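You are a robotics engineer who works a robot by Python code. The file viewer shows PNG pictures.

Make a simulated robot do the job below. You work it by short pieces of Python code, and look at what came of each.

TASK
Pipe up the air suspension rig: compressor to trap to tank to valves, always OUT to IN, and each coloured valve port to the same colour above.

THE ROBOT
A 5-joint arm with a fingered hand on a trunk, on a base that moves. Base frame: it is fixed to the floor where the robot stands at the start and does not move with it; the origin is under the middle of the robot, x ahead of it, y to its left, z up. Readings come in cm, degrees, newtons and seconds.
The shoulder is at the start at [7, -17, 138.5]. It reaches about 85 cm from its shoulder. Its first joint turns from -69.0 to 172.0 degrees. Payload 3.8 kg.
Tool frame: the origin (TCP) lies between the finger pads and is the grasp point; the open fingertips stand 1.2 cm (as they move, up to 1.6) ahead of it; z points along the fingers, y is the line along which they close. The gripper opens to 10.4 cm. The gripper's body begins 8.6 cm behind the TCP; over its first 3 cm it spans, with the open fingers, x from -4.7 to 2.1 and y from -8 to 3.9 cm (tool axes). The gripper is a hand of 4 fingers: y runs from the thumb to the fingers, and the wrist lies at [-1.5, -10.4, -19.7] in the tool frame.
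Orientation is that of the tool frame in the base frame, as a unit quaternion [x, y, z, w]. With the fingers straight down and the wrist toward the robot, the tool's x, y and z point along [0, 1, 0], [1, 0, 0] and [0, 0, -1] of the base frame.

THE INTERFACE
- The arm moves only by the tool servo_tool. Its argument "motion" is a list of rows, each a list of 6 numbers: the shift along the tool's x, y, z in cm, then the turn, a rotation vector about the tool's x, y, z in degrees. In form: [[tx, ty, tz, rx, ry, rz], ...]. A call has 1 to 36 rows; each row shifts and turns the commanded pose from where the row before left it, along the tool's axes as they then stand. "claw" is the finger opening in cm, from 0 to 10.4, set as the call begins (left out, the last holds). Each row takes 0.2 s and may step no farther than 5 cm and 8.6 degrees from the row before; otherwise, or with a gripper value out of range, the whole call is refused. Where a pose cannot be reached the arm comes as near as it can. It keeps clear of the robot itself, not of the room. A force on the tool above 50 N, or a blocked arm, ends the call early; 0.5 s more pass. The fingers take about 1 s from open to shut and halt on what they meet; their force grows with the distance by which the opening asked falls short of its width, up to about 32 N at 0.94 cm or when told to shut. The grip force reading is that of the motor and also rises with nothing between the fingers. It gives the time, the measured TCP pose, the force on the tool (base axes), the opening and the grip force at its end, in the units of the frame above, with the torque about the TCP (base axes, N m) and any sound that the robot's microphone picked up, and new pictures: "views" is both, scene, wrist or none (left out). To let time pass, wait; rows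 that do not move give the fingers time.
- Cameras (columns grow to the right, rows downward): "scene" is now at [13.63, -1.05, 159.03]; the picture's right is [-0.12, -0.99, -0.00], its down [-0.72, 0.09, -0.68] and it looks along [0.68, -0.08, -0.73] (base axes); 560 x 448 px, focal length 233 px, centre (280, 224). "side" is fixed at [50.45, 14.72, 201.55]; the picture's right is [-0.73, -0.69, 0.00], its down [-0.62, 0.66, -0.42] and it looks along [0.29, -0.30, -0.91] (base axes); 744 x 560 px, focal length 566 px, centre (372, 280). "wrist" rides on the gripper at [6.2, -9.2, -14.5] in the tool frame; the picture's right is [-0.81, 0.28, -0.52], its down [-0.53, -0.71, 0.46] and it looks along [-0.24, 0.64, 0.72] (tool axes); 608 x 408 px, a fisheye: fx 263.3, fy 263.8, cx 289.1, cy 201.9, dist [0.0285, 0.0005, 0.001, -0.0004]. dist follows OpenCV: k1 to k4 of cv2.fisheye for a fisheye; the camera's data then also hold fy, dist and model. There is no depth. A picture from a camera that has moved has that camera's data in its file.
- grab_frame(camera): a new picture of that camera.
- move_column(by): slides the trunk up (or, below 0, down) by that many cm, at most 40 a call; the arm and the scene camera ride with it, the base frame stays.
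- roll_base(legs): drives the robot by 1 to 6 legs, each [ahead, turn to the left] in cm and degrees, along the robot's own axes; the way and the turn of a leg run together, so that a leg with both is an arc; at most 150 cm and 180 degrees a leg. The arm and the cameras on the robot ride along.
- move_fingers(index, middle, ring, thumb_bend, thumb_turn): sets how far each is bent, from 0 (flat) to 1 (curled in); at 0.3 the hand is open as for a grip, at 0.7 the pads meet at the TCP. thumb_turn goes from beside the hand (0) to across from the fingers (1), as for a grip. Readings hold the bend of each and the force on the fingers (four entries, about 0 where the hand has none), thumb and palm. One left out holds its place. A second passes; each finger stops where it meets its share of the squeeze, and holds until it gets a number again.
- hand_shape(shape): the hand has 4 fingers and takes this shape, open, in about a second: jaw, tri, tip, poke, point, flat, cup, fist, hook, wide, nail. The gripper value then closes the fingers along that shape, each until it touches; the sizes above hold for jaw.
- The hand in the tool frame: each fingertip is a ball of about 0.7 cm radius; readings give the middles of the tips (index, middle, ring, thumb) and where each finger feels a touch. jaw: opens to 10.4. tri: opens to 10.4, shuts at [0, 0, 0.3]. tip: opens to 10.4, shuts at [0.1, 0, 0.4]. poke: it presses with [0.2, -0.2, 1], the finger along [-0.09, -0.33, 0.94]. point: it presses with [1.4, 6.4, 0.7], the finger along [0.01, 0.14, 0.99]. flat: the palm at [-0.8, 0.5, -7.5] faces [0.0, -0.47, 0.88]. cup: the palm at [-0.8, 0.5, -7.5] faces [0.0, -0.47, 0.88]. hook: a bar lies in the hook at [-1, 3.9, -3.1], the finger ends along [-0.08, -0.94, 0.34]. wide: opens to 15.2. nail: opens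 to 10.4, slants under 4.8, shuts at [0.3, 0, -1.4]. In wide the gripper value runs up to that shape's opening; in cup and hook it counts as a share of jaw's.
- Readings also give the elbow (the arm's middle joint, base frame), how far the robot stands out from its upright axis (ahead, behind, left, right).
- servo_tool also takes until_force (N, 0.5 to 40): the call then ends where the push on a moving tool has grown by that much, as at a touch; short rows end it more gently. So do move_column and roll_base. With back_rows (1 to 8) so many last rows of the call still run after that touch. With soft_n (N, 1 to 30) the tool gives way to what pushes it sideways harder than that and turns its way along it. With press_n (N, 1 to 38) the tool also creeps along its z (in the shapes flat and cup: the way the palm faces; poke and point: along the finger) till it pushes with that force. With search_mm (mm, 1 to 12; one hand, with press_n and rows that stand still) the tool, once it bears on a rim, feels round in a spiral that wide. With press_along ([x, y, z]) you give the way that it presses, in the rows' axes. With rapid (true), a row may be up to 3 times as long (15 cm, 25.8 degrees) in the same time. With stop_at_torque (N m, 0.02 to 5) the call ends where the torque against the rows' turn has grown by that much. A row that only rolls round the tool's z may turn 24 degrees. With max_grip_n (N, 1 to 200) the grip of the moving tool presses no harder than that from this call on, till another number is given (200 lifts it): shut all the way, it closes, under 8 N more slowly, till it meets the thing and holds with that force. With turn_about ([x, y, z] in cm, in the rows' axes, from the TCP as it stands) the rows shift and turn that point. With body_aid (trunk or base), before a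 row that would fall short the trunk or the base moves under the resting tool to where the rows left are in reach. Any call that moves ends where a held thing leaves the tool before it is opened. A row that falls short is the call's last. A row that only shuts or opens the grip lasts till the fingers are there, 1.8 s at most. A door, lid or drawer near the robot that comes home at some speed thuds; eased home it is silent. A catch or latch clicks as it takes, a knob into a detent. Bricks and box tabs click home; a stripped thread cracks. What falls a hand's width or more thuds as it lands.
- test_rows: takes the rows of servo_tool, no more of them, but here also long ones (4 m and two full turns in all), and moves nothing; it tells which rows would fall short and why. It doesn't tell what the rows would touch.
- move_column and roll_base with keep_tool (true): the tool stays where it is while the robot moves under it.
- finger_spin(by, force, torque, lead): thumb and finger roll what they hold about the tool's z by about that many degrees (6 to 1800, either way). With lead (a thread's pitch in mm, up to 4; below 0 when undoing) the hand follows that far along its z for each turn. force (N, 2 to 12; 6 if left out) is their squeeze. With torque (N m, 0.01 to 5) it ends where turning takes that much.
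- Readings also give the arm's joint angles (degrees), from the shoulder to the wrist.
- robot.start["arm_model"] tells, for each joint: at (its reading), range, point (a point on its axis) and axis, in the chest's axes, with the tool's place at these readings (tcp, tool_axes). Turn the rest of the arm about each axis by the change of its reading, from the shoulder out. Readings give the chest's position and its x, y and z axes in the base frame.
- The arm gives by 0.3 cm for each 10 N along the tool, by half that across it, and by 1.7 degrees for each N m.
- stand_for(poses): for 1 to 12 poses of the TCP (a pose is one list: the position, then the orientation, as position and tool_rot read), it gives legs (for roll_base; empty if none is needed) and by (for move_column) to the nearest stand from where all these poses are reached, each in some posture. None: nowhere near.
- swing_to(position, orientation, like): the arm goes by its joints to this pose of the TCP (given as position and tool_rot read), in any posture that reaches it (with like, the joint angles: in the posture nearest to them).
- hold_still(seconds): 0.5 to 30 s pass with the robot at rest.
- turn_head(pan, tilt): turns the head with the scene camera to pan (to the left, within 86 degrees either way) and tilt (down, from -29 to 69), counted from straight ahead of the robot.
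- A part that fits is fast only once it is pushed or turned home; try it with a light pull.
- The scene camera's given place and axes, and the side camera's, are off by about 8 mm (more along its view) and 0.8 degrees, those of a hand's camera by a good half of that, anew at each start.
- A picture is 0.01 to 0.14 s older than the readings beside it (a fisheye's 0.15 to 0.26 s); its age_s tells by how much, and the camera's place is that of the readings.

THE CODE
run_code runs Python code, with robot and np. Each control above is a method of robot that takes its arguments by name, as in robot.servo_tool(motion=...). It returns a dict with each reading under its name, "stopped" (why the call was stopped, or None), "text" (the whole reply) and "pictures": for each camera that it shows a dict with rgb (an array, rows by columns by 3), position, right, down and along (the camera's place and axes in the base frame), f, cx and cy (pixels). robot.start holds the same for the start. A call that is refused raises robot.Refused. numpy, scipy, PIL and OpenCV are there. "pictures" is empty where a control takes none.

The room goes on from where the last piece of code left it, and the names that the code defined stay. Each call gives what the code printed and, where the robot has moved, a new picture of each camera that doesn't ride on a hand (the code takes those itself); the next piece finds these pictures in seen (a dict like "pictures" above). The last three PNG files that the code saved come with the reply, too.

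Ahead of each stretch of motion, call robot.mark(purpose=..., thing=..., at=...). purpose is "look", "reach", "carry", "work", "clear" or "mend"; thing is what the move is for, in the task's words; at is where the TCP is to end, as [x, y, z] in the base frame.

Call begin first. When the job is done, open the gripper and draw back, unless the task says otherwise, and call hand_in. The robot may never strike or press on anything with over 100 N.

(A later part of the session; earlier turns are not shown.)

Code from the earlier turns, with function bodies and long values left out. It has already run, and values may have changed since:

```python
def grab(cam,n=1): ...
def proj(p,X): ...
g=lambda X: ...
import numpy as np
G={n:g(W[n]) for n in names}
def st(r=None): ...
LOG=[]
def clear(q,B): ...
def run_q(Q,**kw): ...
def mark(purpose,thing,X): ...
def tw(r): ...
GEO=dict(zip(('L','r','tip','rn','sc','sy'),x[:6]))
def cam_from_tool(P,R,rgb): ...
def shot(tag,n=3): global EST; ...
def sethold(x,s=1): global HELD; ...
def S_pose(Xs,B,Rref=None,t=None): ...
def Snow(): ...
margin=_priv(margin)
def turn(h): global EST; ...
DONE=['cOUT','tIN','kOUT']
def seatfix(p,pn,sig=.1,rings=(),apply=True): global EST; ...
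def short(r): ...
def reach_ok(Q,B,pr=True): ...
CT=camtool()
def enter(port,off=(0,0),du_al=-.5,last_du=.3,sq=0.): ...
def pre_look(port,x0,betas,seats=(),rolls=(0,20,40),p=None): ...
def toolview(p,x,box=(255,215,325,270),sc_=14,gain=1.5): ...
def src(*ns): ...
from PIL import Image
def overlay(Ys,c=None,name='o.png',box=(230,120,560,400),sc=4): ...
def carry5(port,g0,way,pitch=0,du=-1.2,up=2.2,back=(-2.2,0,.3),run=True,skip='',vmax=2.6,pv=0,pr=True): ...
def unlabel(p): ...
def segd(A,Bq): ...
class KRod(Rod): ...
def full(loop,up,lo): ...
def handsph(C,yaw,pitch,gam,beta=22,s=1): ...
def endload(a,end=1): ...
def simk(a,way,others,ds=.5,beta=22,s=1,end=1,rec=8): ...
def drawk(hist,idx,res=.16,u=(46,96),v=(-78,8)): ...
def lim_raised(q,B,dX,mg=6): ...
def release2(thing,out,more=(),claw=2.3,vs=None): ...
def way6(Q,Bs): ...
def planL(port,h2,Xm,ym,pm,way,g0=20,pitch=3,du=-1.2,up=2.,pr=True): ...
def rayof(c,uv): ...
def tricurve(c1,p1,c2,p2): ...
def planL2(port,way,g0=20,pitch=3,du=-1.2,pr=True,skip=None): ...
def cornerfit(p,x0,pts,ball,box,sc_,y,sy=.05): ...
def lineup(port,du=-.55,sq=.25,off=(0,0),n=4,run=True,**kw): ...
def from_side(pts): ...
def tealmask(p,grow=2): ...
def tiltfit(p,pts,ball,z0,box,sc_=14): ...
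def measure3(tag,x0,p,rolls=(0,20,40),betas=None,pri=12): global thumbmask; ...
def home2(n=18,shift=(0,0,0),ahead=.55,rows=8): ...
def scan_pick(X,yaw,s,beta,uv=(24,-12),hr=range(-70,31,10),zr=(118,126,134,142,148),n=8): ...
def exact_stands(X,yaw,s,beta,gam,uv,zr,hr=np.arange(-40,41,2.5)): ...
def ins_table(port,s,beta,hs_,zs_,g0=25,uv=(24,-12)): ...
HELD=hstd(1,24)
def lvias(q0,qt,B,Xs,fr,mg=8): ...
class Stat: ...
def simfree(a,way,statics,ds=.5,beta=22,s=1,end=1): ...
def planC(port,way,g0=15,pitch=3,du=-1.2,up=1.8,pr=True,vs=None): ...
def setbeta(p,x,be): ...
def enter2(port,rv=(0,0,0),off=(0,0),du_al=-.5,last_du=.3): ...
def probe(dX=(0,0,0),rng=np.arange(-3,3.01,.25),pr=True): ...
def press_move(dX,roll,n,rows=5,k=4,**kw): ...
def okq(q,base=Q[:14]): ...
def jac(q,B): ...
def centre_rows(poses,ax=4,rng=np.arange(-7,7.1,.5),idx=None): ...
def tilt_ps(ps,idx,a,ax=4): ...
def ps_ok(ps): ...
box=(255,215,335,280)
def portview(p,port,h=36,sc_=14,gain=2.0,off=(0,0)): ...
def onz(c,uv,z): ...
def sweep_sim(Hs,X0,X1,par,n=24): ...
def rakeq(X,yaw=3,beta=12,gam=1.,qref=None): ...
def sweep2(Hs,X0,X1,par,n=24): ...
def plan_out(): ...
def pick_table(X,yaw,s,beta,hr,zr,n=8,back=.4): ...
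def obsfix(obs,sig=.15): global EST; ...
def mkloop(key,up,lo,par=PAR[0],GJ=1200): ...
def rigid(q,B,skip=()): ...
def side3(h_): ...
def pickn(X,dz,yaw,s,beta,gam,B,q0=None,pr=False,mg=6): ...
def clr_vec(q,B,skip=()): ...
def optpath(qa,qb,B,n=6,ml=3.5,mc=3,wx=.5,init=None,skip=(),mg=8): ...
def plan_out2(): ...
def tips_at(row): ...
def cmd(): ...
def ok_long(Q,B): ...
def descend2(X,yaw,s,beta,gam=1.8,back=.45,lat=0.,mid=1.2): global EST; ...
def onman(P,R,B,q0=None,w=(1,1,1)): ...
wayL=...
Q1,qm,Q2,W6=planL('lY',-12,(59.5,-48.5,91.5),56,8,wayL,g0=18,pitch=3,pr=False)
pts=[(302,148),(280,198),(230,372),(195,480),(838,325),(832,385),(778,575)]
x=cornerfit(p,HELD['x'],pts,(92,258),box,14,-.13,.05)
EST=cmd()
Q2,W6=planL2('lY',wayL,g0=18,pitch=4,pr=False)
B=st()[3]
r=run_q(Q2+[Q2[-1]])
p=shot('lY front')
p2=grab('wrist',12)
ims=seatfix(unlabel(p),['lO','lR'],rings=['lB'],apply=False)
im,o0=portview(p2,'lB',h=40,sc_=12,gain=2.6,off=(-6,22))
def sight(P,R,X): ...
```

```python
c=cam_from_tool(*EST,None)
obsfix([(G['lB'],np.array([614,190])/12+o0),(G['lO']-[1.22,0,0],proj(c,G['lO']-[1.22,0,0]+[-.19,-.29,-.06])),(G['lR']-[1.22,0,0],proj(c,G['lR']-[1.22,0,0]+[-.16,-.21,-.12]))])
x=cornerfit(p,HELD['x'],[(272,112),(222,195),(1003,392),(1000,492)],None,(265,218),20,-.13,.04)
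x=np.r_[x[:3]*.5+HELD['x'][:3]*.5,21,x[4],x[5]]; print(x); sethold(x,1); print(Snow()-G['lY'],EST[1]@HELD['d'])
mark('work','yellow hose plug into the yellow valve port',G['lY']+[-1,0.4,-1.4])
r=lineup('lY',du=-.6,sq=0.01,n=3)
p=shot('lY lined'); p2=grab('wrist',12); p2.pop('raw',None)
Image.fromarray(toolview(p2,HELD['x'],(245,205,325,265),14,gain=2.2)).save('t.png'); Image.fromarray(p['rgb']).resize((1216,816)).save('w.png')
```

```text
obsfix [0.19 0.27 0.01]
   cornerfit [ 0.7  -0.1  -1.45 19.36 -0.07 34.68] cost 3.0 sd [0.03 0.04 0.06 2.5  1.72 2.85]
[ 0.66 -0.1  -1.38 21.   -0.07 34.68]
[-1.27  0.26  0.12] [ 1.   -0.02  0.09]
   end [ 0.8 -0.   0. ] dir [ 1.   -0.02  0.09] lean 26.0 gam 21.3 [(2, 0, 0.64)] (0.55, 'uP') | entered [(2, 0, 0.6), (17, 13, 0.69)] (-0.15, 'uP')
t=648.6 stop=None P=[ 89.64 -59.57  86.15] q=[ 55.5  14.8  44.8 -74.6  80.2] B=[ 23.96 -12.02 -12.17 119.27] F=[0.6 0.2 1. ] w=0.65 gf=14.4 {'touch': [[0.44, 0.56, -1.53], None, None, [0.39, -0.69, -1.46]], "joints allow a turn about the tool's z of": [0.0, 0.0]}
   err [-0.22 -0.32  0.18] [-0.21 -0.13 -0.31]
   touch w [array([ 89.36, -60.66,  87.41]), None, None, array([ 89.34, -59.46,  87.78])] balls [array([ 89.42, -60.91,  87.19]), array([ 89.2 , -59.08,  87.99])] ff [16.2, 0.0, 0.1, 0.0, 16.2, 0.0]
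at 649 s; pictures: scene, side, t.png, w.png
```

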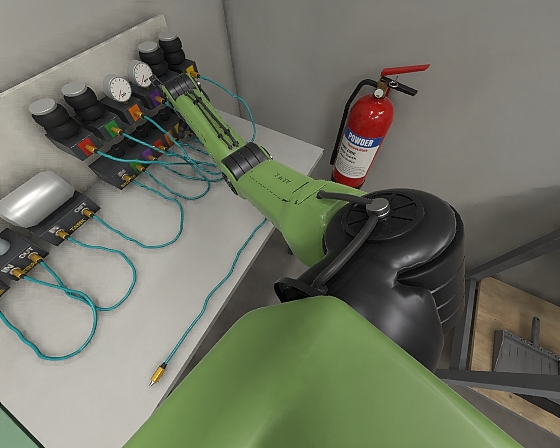

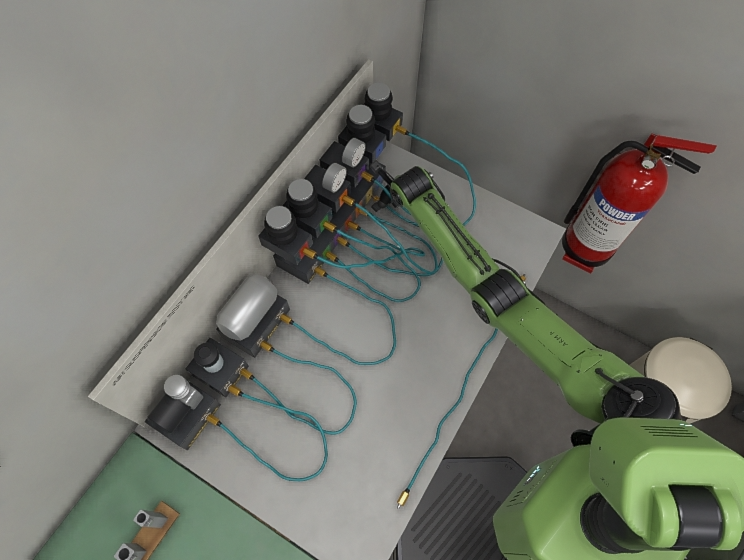

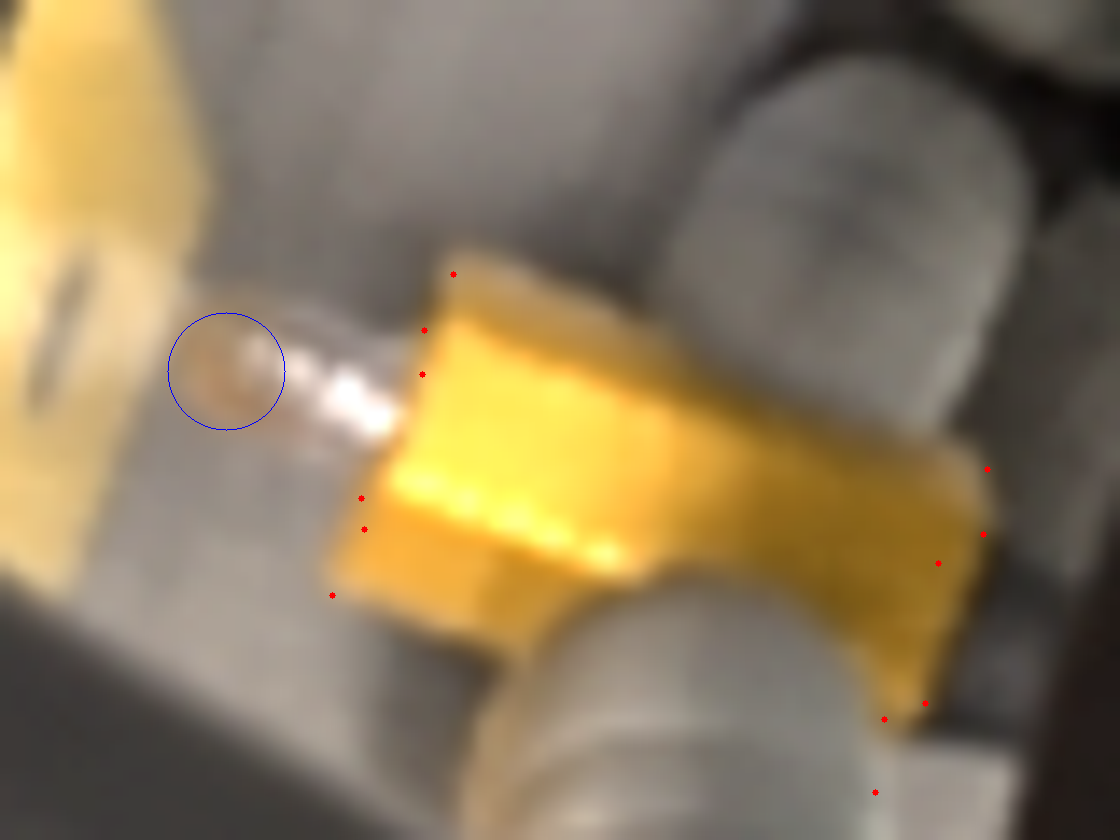

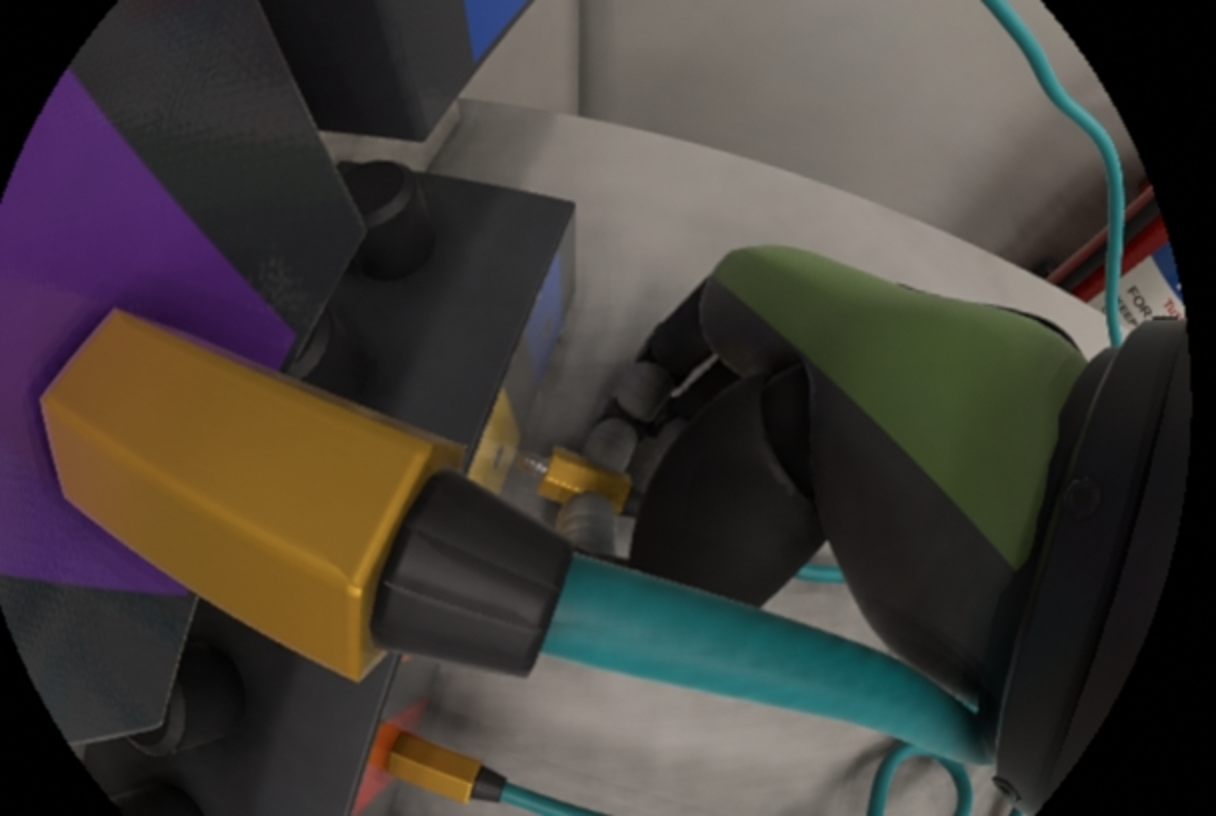

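```python
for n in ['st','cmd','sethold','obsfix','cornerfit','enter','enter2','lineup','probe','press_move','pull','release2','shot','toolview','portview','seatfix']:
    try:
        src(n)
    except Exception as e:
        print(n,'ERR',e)
print(HELD); print(EST); print(st()); print(G['lY'],G['lO'],G['lB'],G['uB']); print(DONE)
```

```text
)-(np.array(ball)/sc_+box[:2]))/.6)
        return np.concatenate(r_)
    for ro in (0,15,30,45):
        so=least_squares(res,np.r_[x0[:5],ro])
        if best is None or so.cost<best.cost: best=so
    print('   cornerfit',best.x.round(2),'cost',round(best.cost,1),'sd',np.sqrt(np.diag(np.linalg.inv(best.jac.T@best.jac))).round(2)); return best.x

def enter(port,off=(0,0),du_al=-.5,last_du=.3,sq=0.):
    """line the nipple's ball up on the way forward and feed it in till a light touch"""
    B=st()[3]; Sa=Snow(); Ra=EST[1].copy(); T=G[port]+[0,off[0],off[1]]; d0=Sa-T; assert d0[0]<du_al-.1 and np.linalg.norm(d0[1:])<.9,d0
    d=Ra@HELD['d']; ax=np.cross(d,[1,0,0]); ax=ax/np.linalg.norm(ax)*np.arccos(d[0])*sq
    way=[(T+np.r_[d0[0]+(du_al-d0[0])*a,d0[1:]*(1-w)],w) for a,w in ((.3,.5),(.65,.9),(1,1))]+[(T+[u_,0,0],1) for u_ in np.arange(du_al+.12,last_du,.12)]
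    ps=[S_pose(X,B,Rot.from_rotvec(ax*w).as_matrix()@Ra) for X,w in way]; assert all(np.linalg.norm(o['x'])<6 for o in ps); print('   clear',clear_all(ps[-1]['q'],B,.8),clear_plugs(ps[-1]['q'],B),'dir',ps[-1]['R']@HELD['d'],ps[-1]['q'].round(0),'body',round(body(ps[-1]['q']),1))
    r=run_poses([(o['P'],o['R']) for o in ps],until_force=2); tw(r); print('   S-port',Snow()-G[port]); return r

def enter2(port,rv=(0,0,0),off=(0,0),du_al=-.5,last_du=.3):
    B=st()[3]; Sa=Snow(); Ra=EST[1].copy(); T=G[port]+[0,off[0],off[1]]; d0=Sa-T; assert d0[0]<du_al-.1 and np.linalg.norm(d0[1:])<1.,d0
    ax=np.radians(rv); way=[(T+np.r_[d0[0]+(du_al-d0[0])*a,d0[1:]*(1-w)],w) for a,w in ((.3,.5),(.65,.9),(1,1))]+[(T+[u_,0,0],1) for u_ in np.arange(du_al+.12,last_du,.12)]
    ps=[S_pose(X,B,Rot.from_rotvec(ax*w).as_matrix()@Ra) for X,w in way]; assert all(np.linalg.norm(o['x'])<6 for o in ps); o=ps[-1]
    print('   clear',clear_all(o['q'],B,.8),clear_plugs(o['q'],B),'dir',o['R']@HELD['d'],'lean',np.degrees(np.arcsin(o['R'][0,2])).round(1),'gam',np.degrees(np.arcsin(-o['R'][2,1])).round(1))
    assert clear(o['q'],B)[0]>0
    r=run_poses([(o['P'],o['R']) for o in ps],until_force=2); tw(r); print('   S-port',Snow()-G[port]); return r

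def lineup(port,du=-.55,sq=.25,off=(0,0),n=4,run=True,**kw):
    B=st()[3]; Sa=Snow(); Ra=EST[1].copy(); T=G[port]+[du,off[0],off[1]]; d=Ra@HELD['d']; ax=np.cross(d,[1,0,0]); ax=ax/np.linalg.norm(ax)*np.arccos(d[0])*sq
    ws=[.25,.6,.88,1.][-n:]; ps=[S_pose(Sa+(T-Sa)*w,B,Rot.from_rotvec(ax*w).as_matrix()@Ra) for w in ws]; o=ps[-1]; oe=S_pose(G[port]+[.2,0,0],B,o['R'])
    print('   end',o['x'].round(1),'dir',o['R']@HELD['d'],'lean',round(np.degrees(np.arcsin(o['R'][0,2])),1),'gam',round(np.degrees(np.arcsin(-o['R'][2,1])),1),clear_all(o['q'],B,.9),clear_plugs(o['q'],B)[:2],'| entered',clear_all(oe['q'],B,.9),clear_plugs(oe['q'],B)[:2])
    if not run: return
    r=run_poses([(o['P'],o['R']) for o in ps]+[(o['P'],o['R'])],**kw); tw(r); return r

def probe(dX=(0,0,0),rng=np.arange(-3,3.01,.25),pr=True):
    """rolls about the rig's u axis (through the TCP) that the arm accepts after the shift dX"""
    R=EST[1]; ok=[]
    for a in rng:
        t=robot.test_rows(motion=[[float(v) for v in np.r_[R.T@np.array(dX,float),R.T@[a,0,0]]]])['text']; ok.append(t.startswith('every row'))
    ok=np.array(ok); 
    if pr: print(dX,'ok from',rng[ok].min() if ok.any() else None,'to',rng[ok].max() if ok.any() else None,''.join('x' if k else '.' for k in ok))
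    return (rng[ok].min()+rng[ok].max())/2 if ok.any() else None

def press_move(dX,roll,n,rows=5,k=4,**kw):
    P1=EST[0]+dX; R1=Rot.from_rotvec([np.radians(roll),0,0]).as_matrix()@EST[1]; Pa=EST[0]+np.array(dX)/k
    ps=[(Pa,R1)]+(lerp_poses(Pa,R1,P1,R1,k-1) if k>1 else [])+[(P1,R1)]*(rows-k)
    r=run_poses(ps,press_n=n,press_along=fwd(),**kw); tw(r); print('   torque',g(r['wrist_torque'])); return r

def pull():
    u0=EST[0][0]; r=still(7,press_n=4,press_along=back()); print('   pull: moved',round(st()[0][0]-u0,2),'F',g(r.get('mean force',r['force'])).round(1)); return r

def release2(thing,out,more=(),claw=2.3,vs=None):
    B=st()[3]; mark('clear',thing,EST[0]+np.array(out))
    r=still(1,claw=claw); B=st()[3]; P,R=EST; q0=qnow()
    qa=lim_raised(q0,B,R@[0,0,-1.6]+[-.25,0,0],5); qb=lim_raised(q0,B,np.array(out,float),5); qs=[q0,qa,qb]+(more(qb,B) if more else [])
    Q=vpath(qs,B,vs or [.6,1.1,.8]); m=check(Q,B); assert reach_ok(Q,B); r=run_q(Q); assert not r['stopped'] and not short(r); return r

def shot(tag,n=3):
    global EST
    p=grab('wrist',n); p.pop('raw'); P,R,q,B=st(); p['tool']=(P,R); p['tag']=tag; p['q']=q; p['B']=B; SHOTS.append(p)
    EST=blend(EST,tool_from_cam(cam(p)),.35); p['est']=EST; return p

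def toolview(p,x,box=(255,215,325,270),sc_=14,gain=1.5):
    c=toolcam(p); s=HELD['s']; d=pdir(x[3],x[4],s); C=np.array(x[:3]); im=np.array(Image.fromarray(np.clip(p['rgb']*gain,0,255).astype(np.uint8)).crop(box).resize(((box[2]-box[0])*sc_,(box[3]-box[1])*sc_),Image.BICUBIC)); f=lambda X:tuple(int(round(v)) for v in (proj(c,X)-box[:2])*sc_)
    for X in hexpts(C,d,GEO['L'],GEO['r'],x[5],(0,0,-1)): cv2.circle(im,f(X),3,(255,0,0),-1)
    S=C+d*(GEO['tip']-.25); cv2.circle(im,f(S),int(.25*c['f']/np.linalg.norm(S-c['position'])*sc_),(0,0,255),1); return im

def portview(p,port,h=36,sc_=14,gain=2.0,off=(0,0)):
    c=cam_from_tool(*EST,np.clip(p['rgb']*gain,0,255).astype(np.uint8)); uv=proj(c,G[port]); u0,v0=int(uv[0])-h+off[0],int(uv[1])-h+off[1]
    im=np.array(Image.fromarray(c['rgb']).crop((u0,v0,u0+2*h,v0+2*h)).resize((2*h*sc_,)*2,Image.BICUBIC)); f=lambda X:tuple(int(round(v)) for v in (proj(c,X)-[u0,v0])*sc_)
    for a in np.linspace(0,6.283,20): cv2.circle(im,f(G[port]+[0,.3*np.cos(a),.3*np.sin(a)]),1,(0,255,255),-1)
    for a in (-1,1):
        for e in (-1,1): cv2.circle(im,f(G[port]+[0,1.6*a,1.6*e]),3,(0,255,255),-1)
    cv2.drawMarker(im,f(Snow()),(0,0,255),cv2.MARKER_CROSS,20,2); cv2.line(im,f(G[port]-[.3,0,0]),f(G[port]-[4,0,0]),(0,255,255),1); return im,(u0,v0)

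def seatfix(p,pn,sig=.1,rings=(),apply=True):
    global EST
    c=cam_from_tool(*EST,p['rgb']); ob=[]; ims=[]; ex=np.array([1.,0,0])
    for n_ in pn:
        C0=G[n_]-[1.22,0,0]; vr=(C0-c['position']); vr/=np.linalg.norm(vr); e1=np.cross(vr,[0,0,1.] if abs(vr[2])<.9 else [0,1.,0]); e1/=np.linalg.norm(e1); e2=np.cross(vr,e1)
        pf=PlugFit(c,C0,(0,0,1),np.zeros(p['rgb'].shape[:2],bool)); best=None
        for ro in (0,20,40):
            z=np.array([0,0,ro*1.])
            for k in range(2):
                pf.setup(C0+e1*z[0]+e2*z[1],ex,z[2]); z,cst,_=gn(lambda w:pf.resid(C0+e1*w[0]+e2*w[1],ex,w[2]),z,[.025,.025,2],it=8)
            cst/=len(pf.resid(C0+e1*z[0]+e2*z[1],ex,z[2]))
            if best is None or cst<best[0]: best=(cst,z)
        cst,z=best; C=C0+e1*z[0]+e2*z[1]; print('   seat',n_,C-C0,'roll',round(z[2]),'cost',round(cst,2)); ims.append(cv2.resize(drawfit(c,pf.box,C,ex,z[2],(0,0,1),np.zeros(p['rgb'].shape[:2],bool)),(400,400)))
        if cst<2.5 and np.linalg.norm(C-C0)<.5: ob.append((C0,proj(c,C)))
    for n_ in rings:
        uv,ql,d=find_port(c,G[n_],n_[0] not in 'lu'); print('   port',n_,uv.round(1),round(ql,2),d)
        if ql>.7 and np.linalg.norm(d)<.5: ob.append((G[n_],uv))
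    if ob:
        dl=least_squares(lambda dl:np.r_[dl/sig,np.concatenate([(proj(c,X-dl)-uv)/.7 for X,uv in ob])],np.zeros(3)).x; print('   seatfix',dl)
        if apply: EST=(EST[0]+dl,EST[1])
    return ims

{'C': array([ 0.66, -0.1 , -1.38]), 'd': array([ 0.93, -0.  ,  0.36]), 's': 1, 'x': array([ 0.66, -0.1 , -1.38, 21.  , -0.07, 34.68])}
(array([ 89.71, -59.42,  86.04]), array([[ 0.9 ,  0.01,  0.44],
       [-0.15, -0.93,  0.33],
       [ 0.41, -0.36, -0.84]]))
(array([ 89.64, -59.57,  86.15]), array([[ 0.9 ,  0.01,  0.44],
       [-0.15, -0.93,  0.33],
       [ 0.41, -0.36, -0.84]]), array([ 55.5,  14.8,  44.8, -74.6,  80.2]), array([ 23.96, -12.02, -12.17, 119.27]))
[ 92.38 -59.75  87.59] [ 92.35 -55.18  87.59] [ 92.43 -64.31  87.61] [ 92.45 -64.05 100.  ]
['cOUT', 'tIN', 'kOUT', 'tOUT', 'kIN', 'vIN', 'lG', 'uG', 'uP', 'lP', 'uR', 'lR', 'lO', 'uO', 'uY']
at 649 s; pictures: none, as the robot has not moved
```

```python
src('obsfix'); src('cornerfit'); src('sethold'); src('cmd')
E_save=(EST[0].copy(),EST[1].copy())
box=(245,205,325,265)
im=toolview(p,HELD['x'],box=box,sc_=14,gain=2.0)
Image.fromarray(im).save('a.png')
im2,o=portview(p,'lY',h=36,sc_=14,gain=2.5); Image.fromarray(im2).save('b.png'); print(o)
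Image.fromarray(p['rgb']).resize((1216,816)).save('c.png')
```

```text
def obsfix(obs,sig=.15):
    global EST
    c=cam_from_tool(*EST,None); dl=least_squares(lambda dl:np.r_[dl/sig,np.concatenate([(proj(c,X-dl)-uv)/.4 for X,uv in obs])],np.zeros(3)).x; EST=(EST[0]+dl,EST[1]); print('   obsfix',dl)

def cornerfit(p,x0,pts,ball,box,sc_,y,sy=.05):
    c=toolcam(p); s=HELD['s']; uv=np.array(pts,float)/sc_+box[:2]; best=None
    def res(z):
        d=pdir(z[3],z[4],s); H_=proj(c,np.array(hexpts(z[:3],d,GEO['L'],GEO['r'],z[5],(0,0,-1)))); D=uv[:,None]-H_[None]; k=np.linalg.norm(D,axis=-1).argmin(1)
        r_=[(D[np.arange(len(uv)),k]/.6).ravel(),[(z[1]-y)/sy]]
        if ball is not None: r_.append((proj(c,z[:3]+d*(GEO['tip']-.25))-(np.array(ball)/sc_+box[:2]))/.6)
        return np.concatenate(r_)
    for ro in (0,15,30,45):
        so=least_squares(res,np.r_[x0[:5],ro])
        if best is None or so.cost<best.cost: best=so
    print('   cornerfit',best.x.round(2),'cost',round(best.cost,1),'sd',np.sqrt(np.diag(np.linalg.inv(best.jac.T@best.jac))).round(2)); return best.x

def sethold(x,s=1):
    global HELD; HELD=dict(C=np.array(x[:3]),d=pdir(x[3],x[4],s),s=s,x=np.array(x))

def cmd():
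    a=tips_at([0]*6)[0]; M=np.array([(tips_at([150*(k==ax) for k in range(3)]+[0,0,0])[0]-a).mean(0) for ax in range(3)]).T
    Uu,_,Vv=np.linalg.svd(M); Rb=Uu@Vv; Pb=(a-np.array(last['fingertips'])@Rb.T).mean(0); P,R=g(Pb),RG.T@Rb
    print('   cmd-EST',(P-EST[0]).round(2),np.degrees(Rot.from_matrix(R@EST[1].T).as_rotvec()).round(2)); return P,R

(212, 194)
at 649 s; pictures: a.png, b.png, c.png
```

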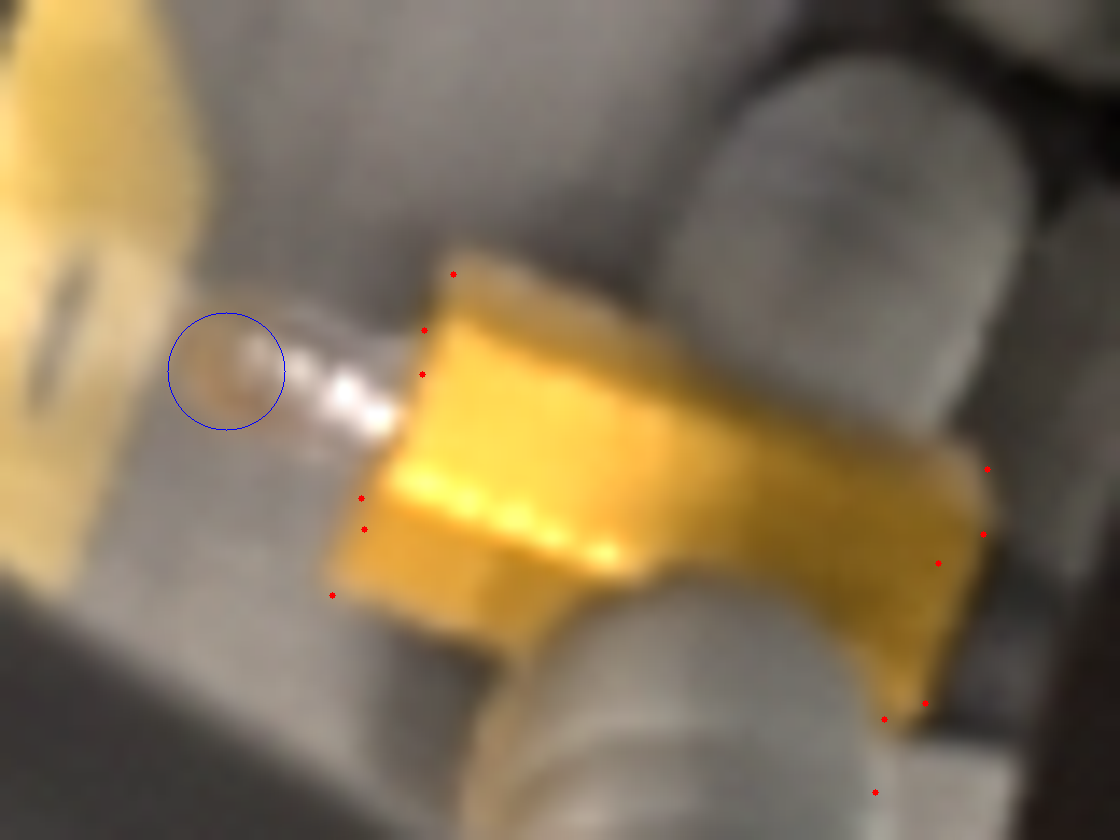

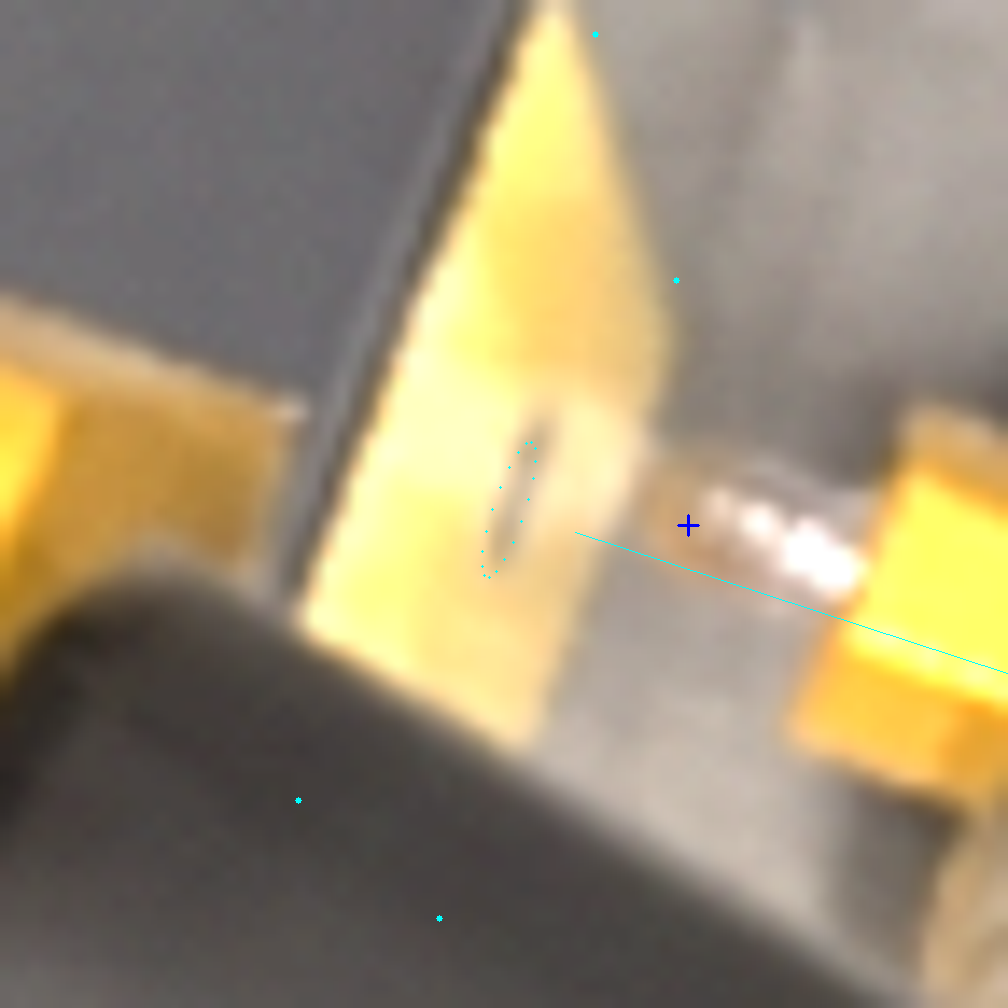

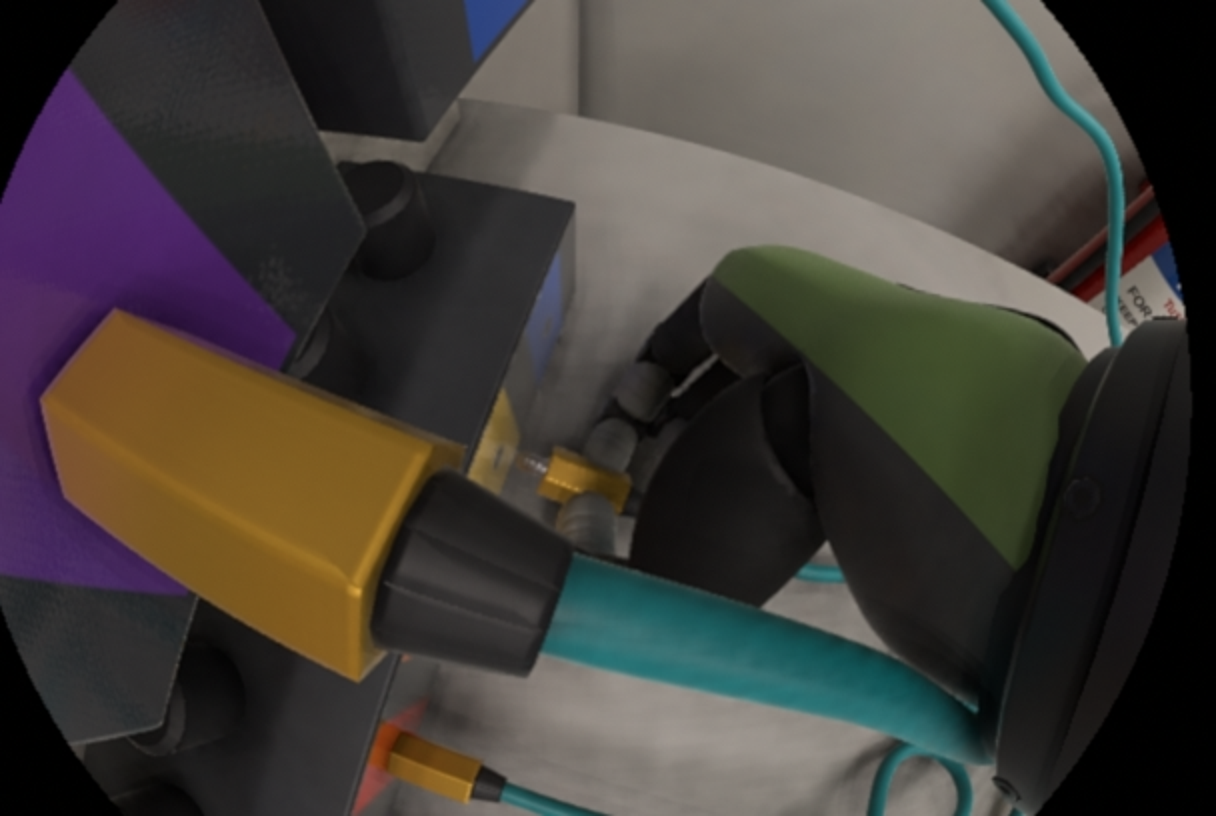

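```python
obsfix([(G['lY'],np.array([62,328])/14+(245,205))])
pts=[(458,245),(435,315),(380,482),(322,575),(975,450),(1000,520),(915,735)]
x=cornerfit(p,HELD['x'],pts,(238,360),(245,205),14,-.13,.04)
Hs=HELD; sethold(x,1)
print('S-port',Snow()-G['lY'],'dir',EST[1]@HELD['d'])
HELD=Hs; print('old S-port',Snow()-G['lY'],'dir',EST[1]@HELD['d'])
im=toolview(p,x,box=(245,205,325,265),sc_=14,gain=2.0)
Image.fromarray(im).save('a.png')
print(EST[0]-st()[0], cmd()[0]-st()[0])
```

```text
obsfix [ 0.02  0.13 -0.02]
   cornerfit [ 0.71 -0.14 -1.54 21.28  0.32 37.56] cost 15.8 sd [0.02 0.04 0.05 1.44 1.05 1.9 ]
S-port [-0.76 -0.07  0.21] dir [ 1.   -0.03  0.08]
old S-port [-0.73 -0.04  0.05] dir [ 1.   -0.02  0.09]
   cmd-EST [ 0.01 -0.26 -0.05] [ 0.15 -0.13  0.01]
[ 0.09  0.28 -0.13] [ 0.1   0.02 -0.18]
at 649 s; pictures: scene, side, a.png
```

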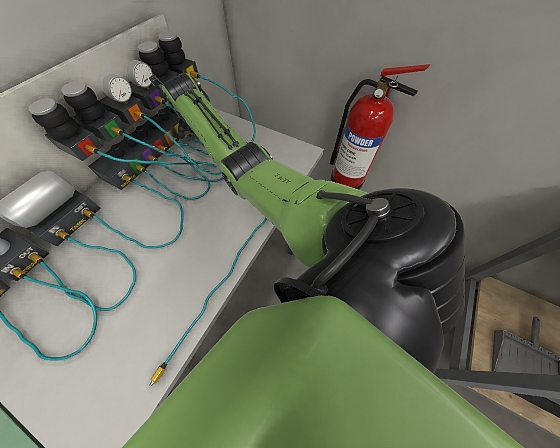

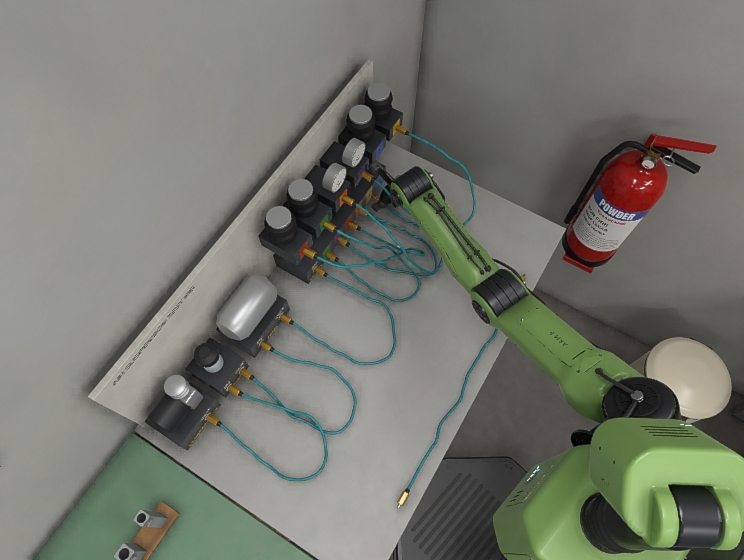

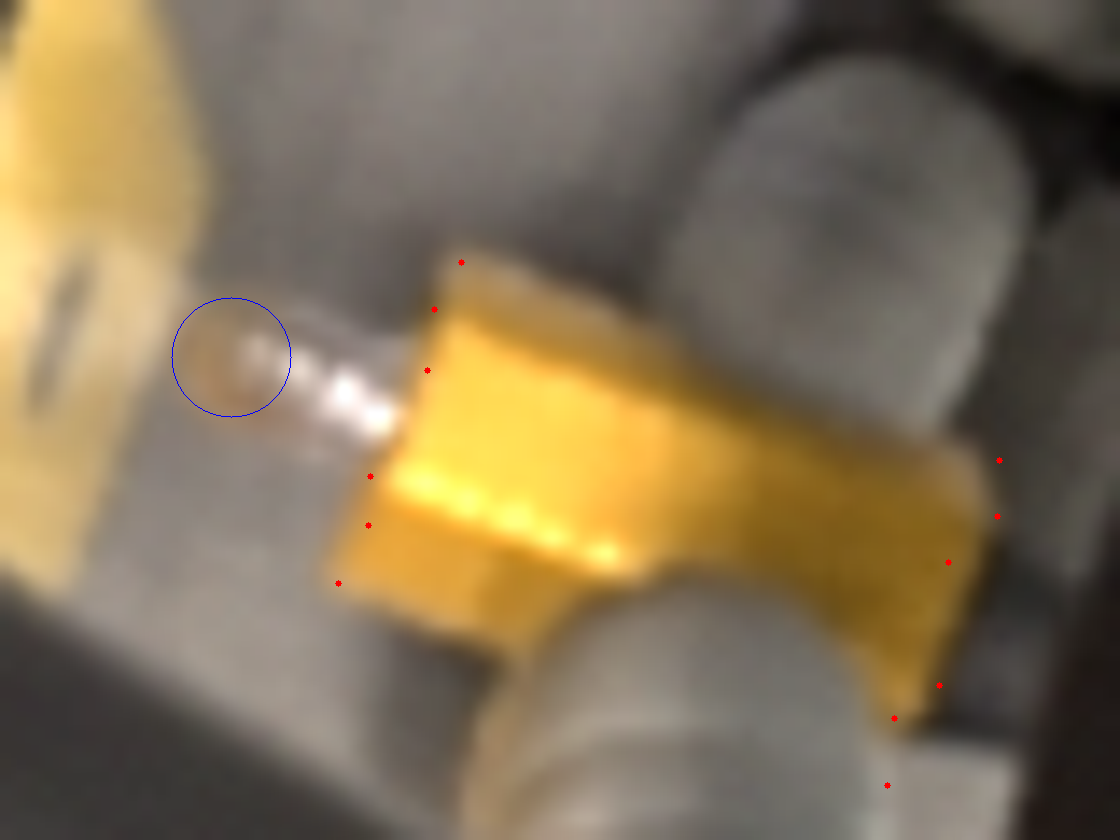

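```python
xm=(x+Hs['x'])/2; sethold(xm,1); print(Snow()-G['lY'])
mark('work','yellow hose plug into the yellow valve port',EST[0]+[1.4,0,0])
r=enter('lY',du_al=-.45,sq=0.)
p=shot('lY entered')
im2,o=portview(p,'lY',h=40,sc_=12,gain=2.2,off=(22,8)); Image.fromarray(im2).save('b.png'); print(o)
```

```text
[-0.75 -0.06  0.13]
   clear [(2, 0, 0.51), (17, 13, 0.6)] (-0.23, 'uP', [-1.5, -6.5, -15.0]) dir [ 1.   -0.03  0.08] [ 59.  14.  37. -71.  80.] body 32.0
t=650.6 stop=stopped in row 7: the force on the tool changed by as much as was asked; the commanded pose now lies on the row's line, as far along as the tool got P=[ 90.42 -59.41  85.73] q=[ 57.8  14.3  39.8 -71.9  80.1] B=[ 23.92 -12.04 -12.19 119.27] F=[-3.5 -0.8 -1.5] w=0.64 gf=31.9 {'touch': [[0.38, 0.5, -1.4], None, None, [0.24, -0.75, -1.52]], "joints allow a turn about the tool's z of": [0.0, 0.0], 'stopped in row 7': "the force on the tool changed by as much as was asked; the commanded pose now lies on the row's line, as far along as the tool got"}
   err [-0.33 -0.21 -0.17] [-0.55 -0.17 -0.08]
   touch w [array([ 90.14, -60.41,  86.87]), None, None, array([ 89.95, -59.26,  87.37])] balls [array([ 90.09, -60.82,  86.85]), array([ 89.97, -58.94,  87.57])] ff [27.5, 0.0, 0.1, 0.1, 26.6, 0.0]
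   S-port [-0.07 -0.2  -0.16]
(240, 200)
at 651 s; pictures: scene, side, b.png
```

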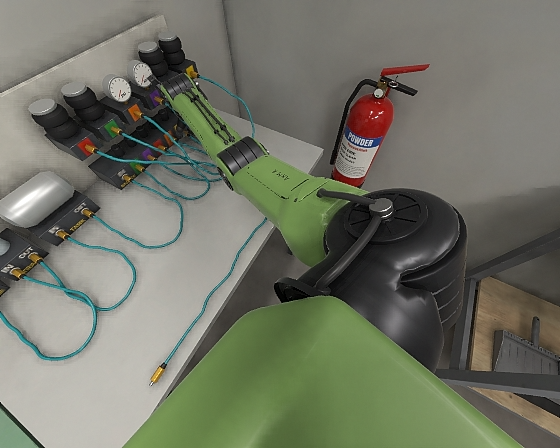

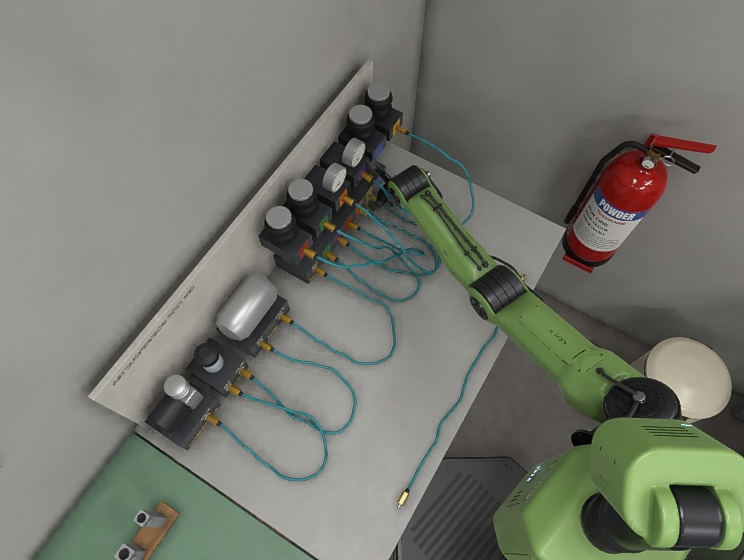

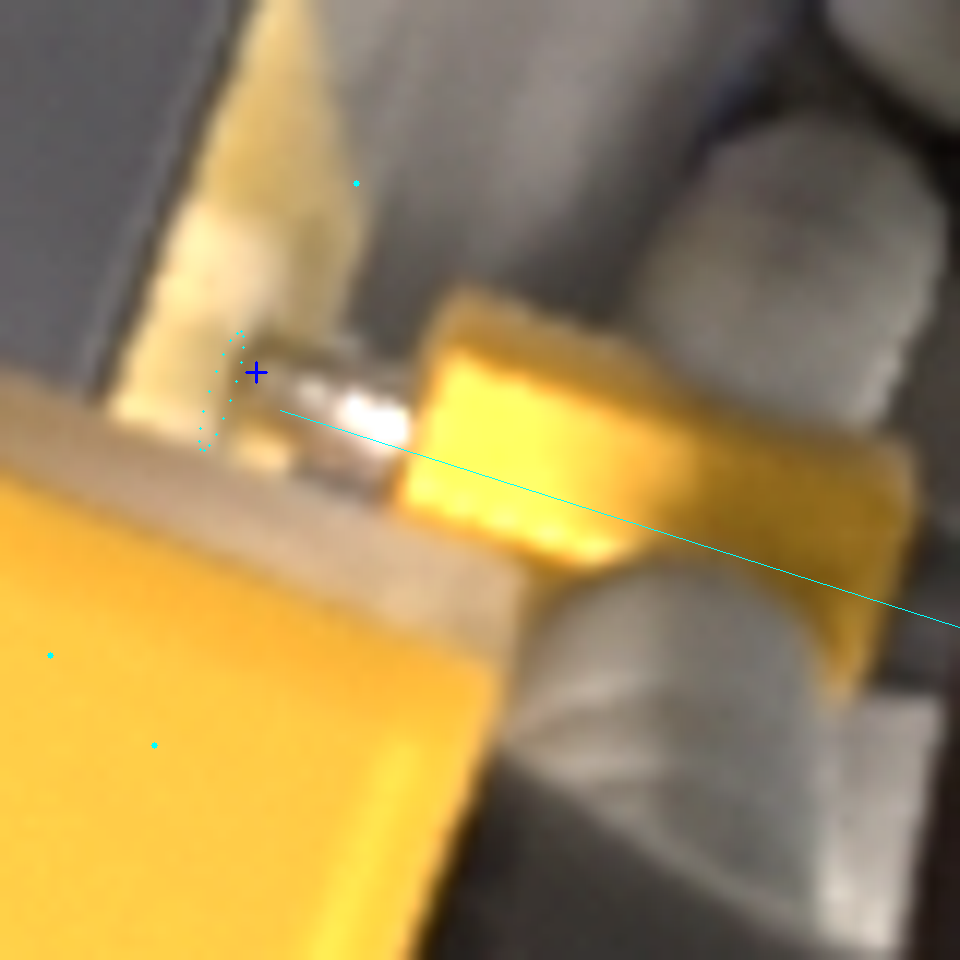

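```python
for r_ in LOG[-6:]:
    try: print(round(r_['time'],1), g(r_['force']).round(2), g(r_['mean force']).round(2) if 'mean force' in r_ else None, g(r_['wrist_torque']).round(3), g(r_['position']).round(2))
    except Exception as e: print(type(r_),e)
print(GEO)
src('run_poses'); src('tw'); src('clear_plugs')
c_=cmd(); print(c_[0],EST[0],st()[0])
Image.fromarray(np.clip(p['rgb']*1.3,0,255).astype(np.uint8)).resize((1216,816)).save('c.png')
```

```text
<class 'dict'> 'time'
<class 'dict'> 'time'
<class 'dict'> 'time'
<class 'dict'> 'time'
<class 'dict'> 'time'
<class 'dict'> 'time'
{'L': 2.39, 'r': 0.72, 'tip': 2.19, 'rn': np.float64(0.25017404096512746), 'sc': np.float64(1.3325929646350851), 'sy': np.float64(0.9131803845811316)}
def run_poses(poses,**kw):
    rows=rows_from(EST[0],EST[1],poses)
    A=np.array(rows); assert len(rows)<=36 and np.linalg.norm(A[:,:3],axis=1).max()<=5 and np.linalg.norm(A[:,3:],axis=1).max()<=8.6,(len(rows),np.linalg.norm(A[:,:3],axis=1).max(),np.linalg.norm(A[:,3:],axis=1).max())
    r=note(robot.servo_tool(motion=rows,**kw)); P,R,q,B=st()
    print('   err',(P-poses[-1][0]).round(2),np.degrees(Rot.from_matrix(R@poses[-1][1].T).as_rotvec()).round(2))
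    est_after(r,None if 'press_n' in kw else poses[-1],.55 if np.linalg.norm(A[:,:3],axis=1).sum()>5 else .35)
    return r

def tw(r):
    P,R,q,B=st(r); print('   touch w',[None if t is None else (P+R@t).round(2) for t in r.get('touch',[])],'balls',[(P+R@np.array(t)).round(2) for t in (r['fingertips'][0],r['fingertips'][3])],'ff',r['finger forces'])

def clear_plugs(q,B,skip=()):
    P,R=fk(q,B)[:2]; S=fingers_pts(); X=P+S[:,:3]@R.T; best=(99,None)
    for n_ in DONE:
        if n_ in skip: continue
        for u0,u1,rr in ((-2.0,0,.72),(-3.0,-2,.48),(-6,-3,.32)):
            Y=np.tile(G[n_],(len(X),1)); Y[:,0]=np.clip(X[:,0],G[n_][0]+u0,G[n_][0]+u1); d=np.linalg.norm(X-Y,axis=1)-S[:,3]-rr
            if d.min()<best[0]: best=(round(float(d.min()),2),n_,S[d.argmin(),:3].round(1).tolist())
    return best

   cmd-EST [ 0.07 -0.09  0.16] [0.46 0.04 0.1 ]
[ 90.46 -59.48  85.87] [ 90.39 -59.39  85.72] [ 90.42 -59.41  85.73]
at 651 s; pictures: scene, side, c.png
```

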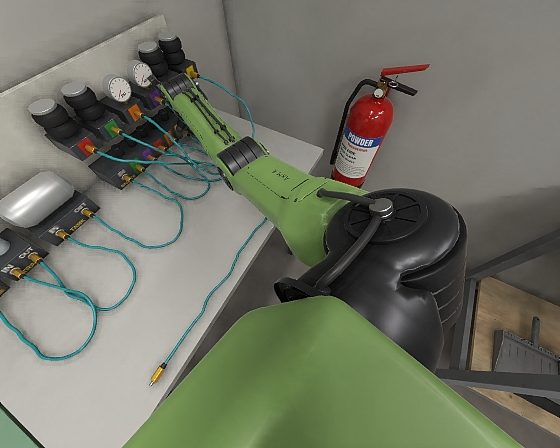

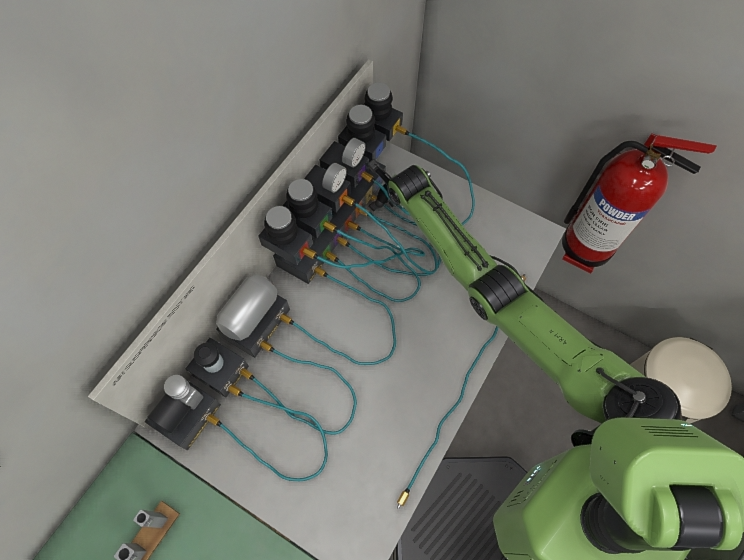

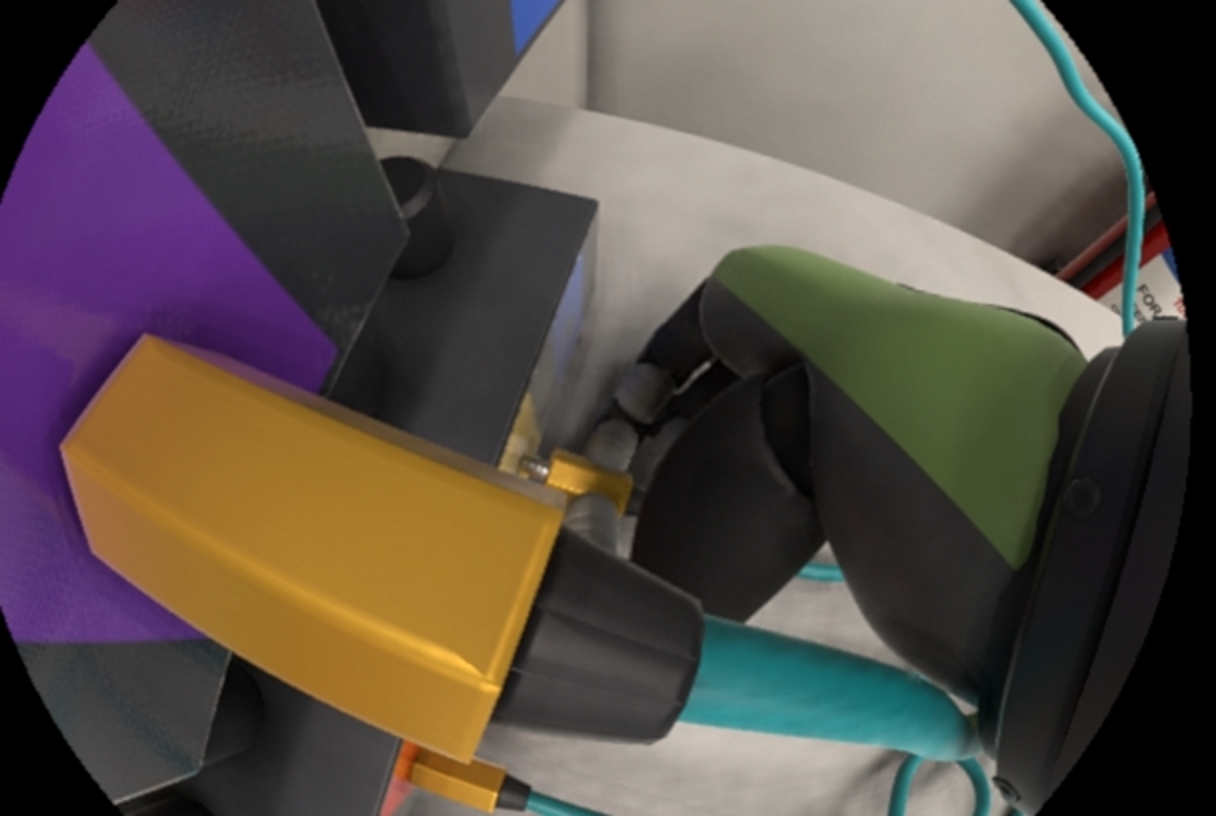

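```python
print(LOG[-1].keys())
for r_ in LOG[-7:]:
    print(r_['text'][:12].replace('\n',' '), g(r_['force']).round(2), g(r_['mean force']).round(2) if 'mean force' in r_ else None, g(r_['wrist_torque']).round(3), g(r_['position']).round(2))
im=toolview(p,HELD['x'],box=(245,205,325,265),sc_=14,gain=1.7)
Image.fromarray(im).save('a.png')
```

```text
dict_keys(['stopped', 'text', 'time_s', 'position', 'tool_rot', 'force', 'wrist_torque', 'grip_width', 'grasp_force', 'shape', 'bend', 'finger forces', 'fingertips', 'touch', 'joint angles', 'elbow', "joints allow a turn about the tool's z of", 'trunk travel left (down, up)', 'robot x, y, heading', 'stands out', 'chest position', 'chest axes', 'head pan, tilt', 'stopped in row 7'])
time_s: 635. [1.55 0.08 4.3 ] None [-0.02 -0.06  0.02] [ 61.99 -35.45  84.39]
time_s: 636. [ 0.79 -1.09  1.1 ] [ 0.04 -0.26  0.56] [ 0.01 -0.   -0.03] [ 61.95 -35.44  84.3 ]
time_s: 639. [-0.49 -0.41 -0.6 ] None [ 0.04 -0.01 -0.01] [ 68.23 -37.94  89.84]
time_s: 640. [-1.04 -0.09  0.2 ] None [-0.02  0.   -0.01] [ 60.13 -48.39  89.93]
time_s: 646. [ 0.13 -1.35  0.3 ] None [0.07 0.02 0.05] [ 89.04 -59.3   86.07]
time_s: 648. [0.55 0.19 1.  ] None [0.1  0.08 0.05] [ 89.64 -59.57  86.15]
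time_s: 650. [-3.54 -0.79 -1.5 ] None [ 0.05 -0.17  0.04] [ 90.42 -59.41  85.73]
at 651 s; pictures: a.png
```

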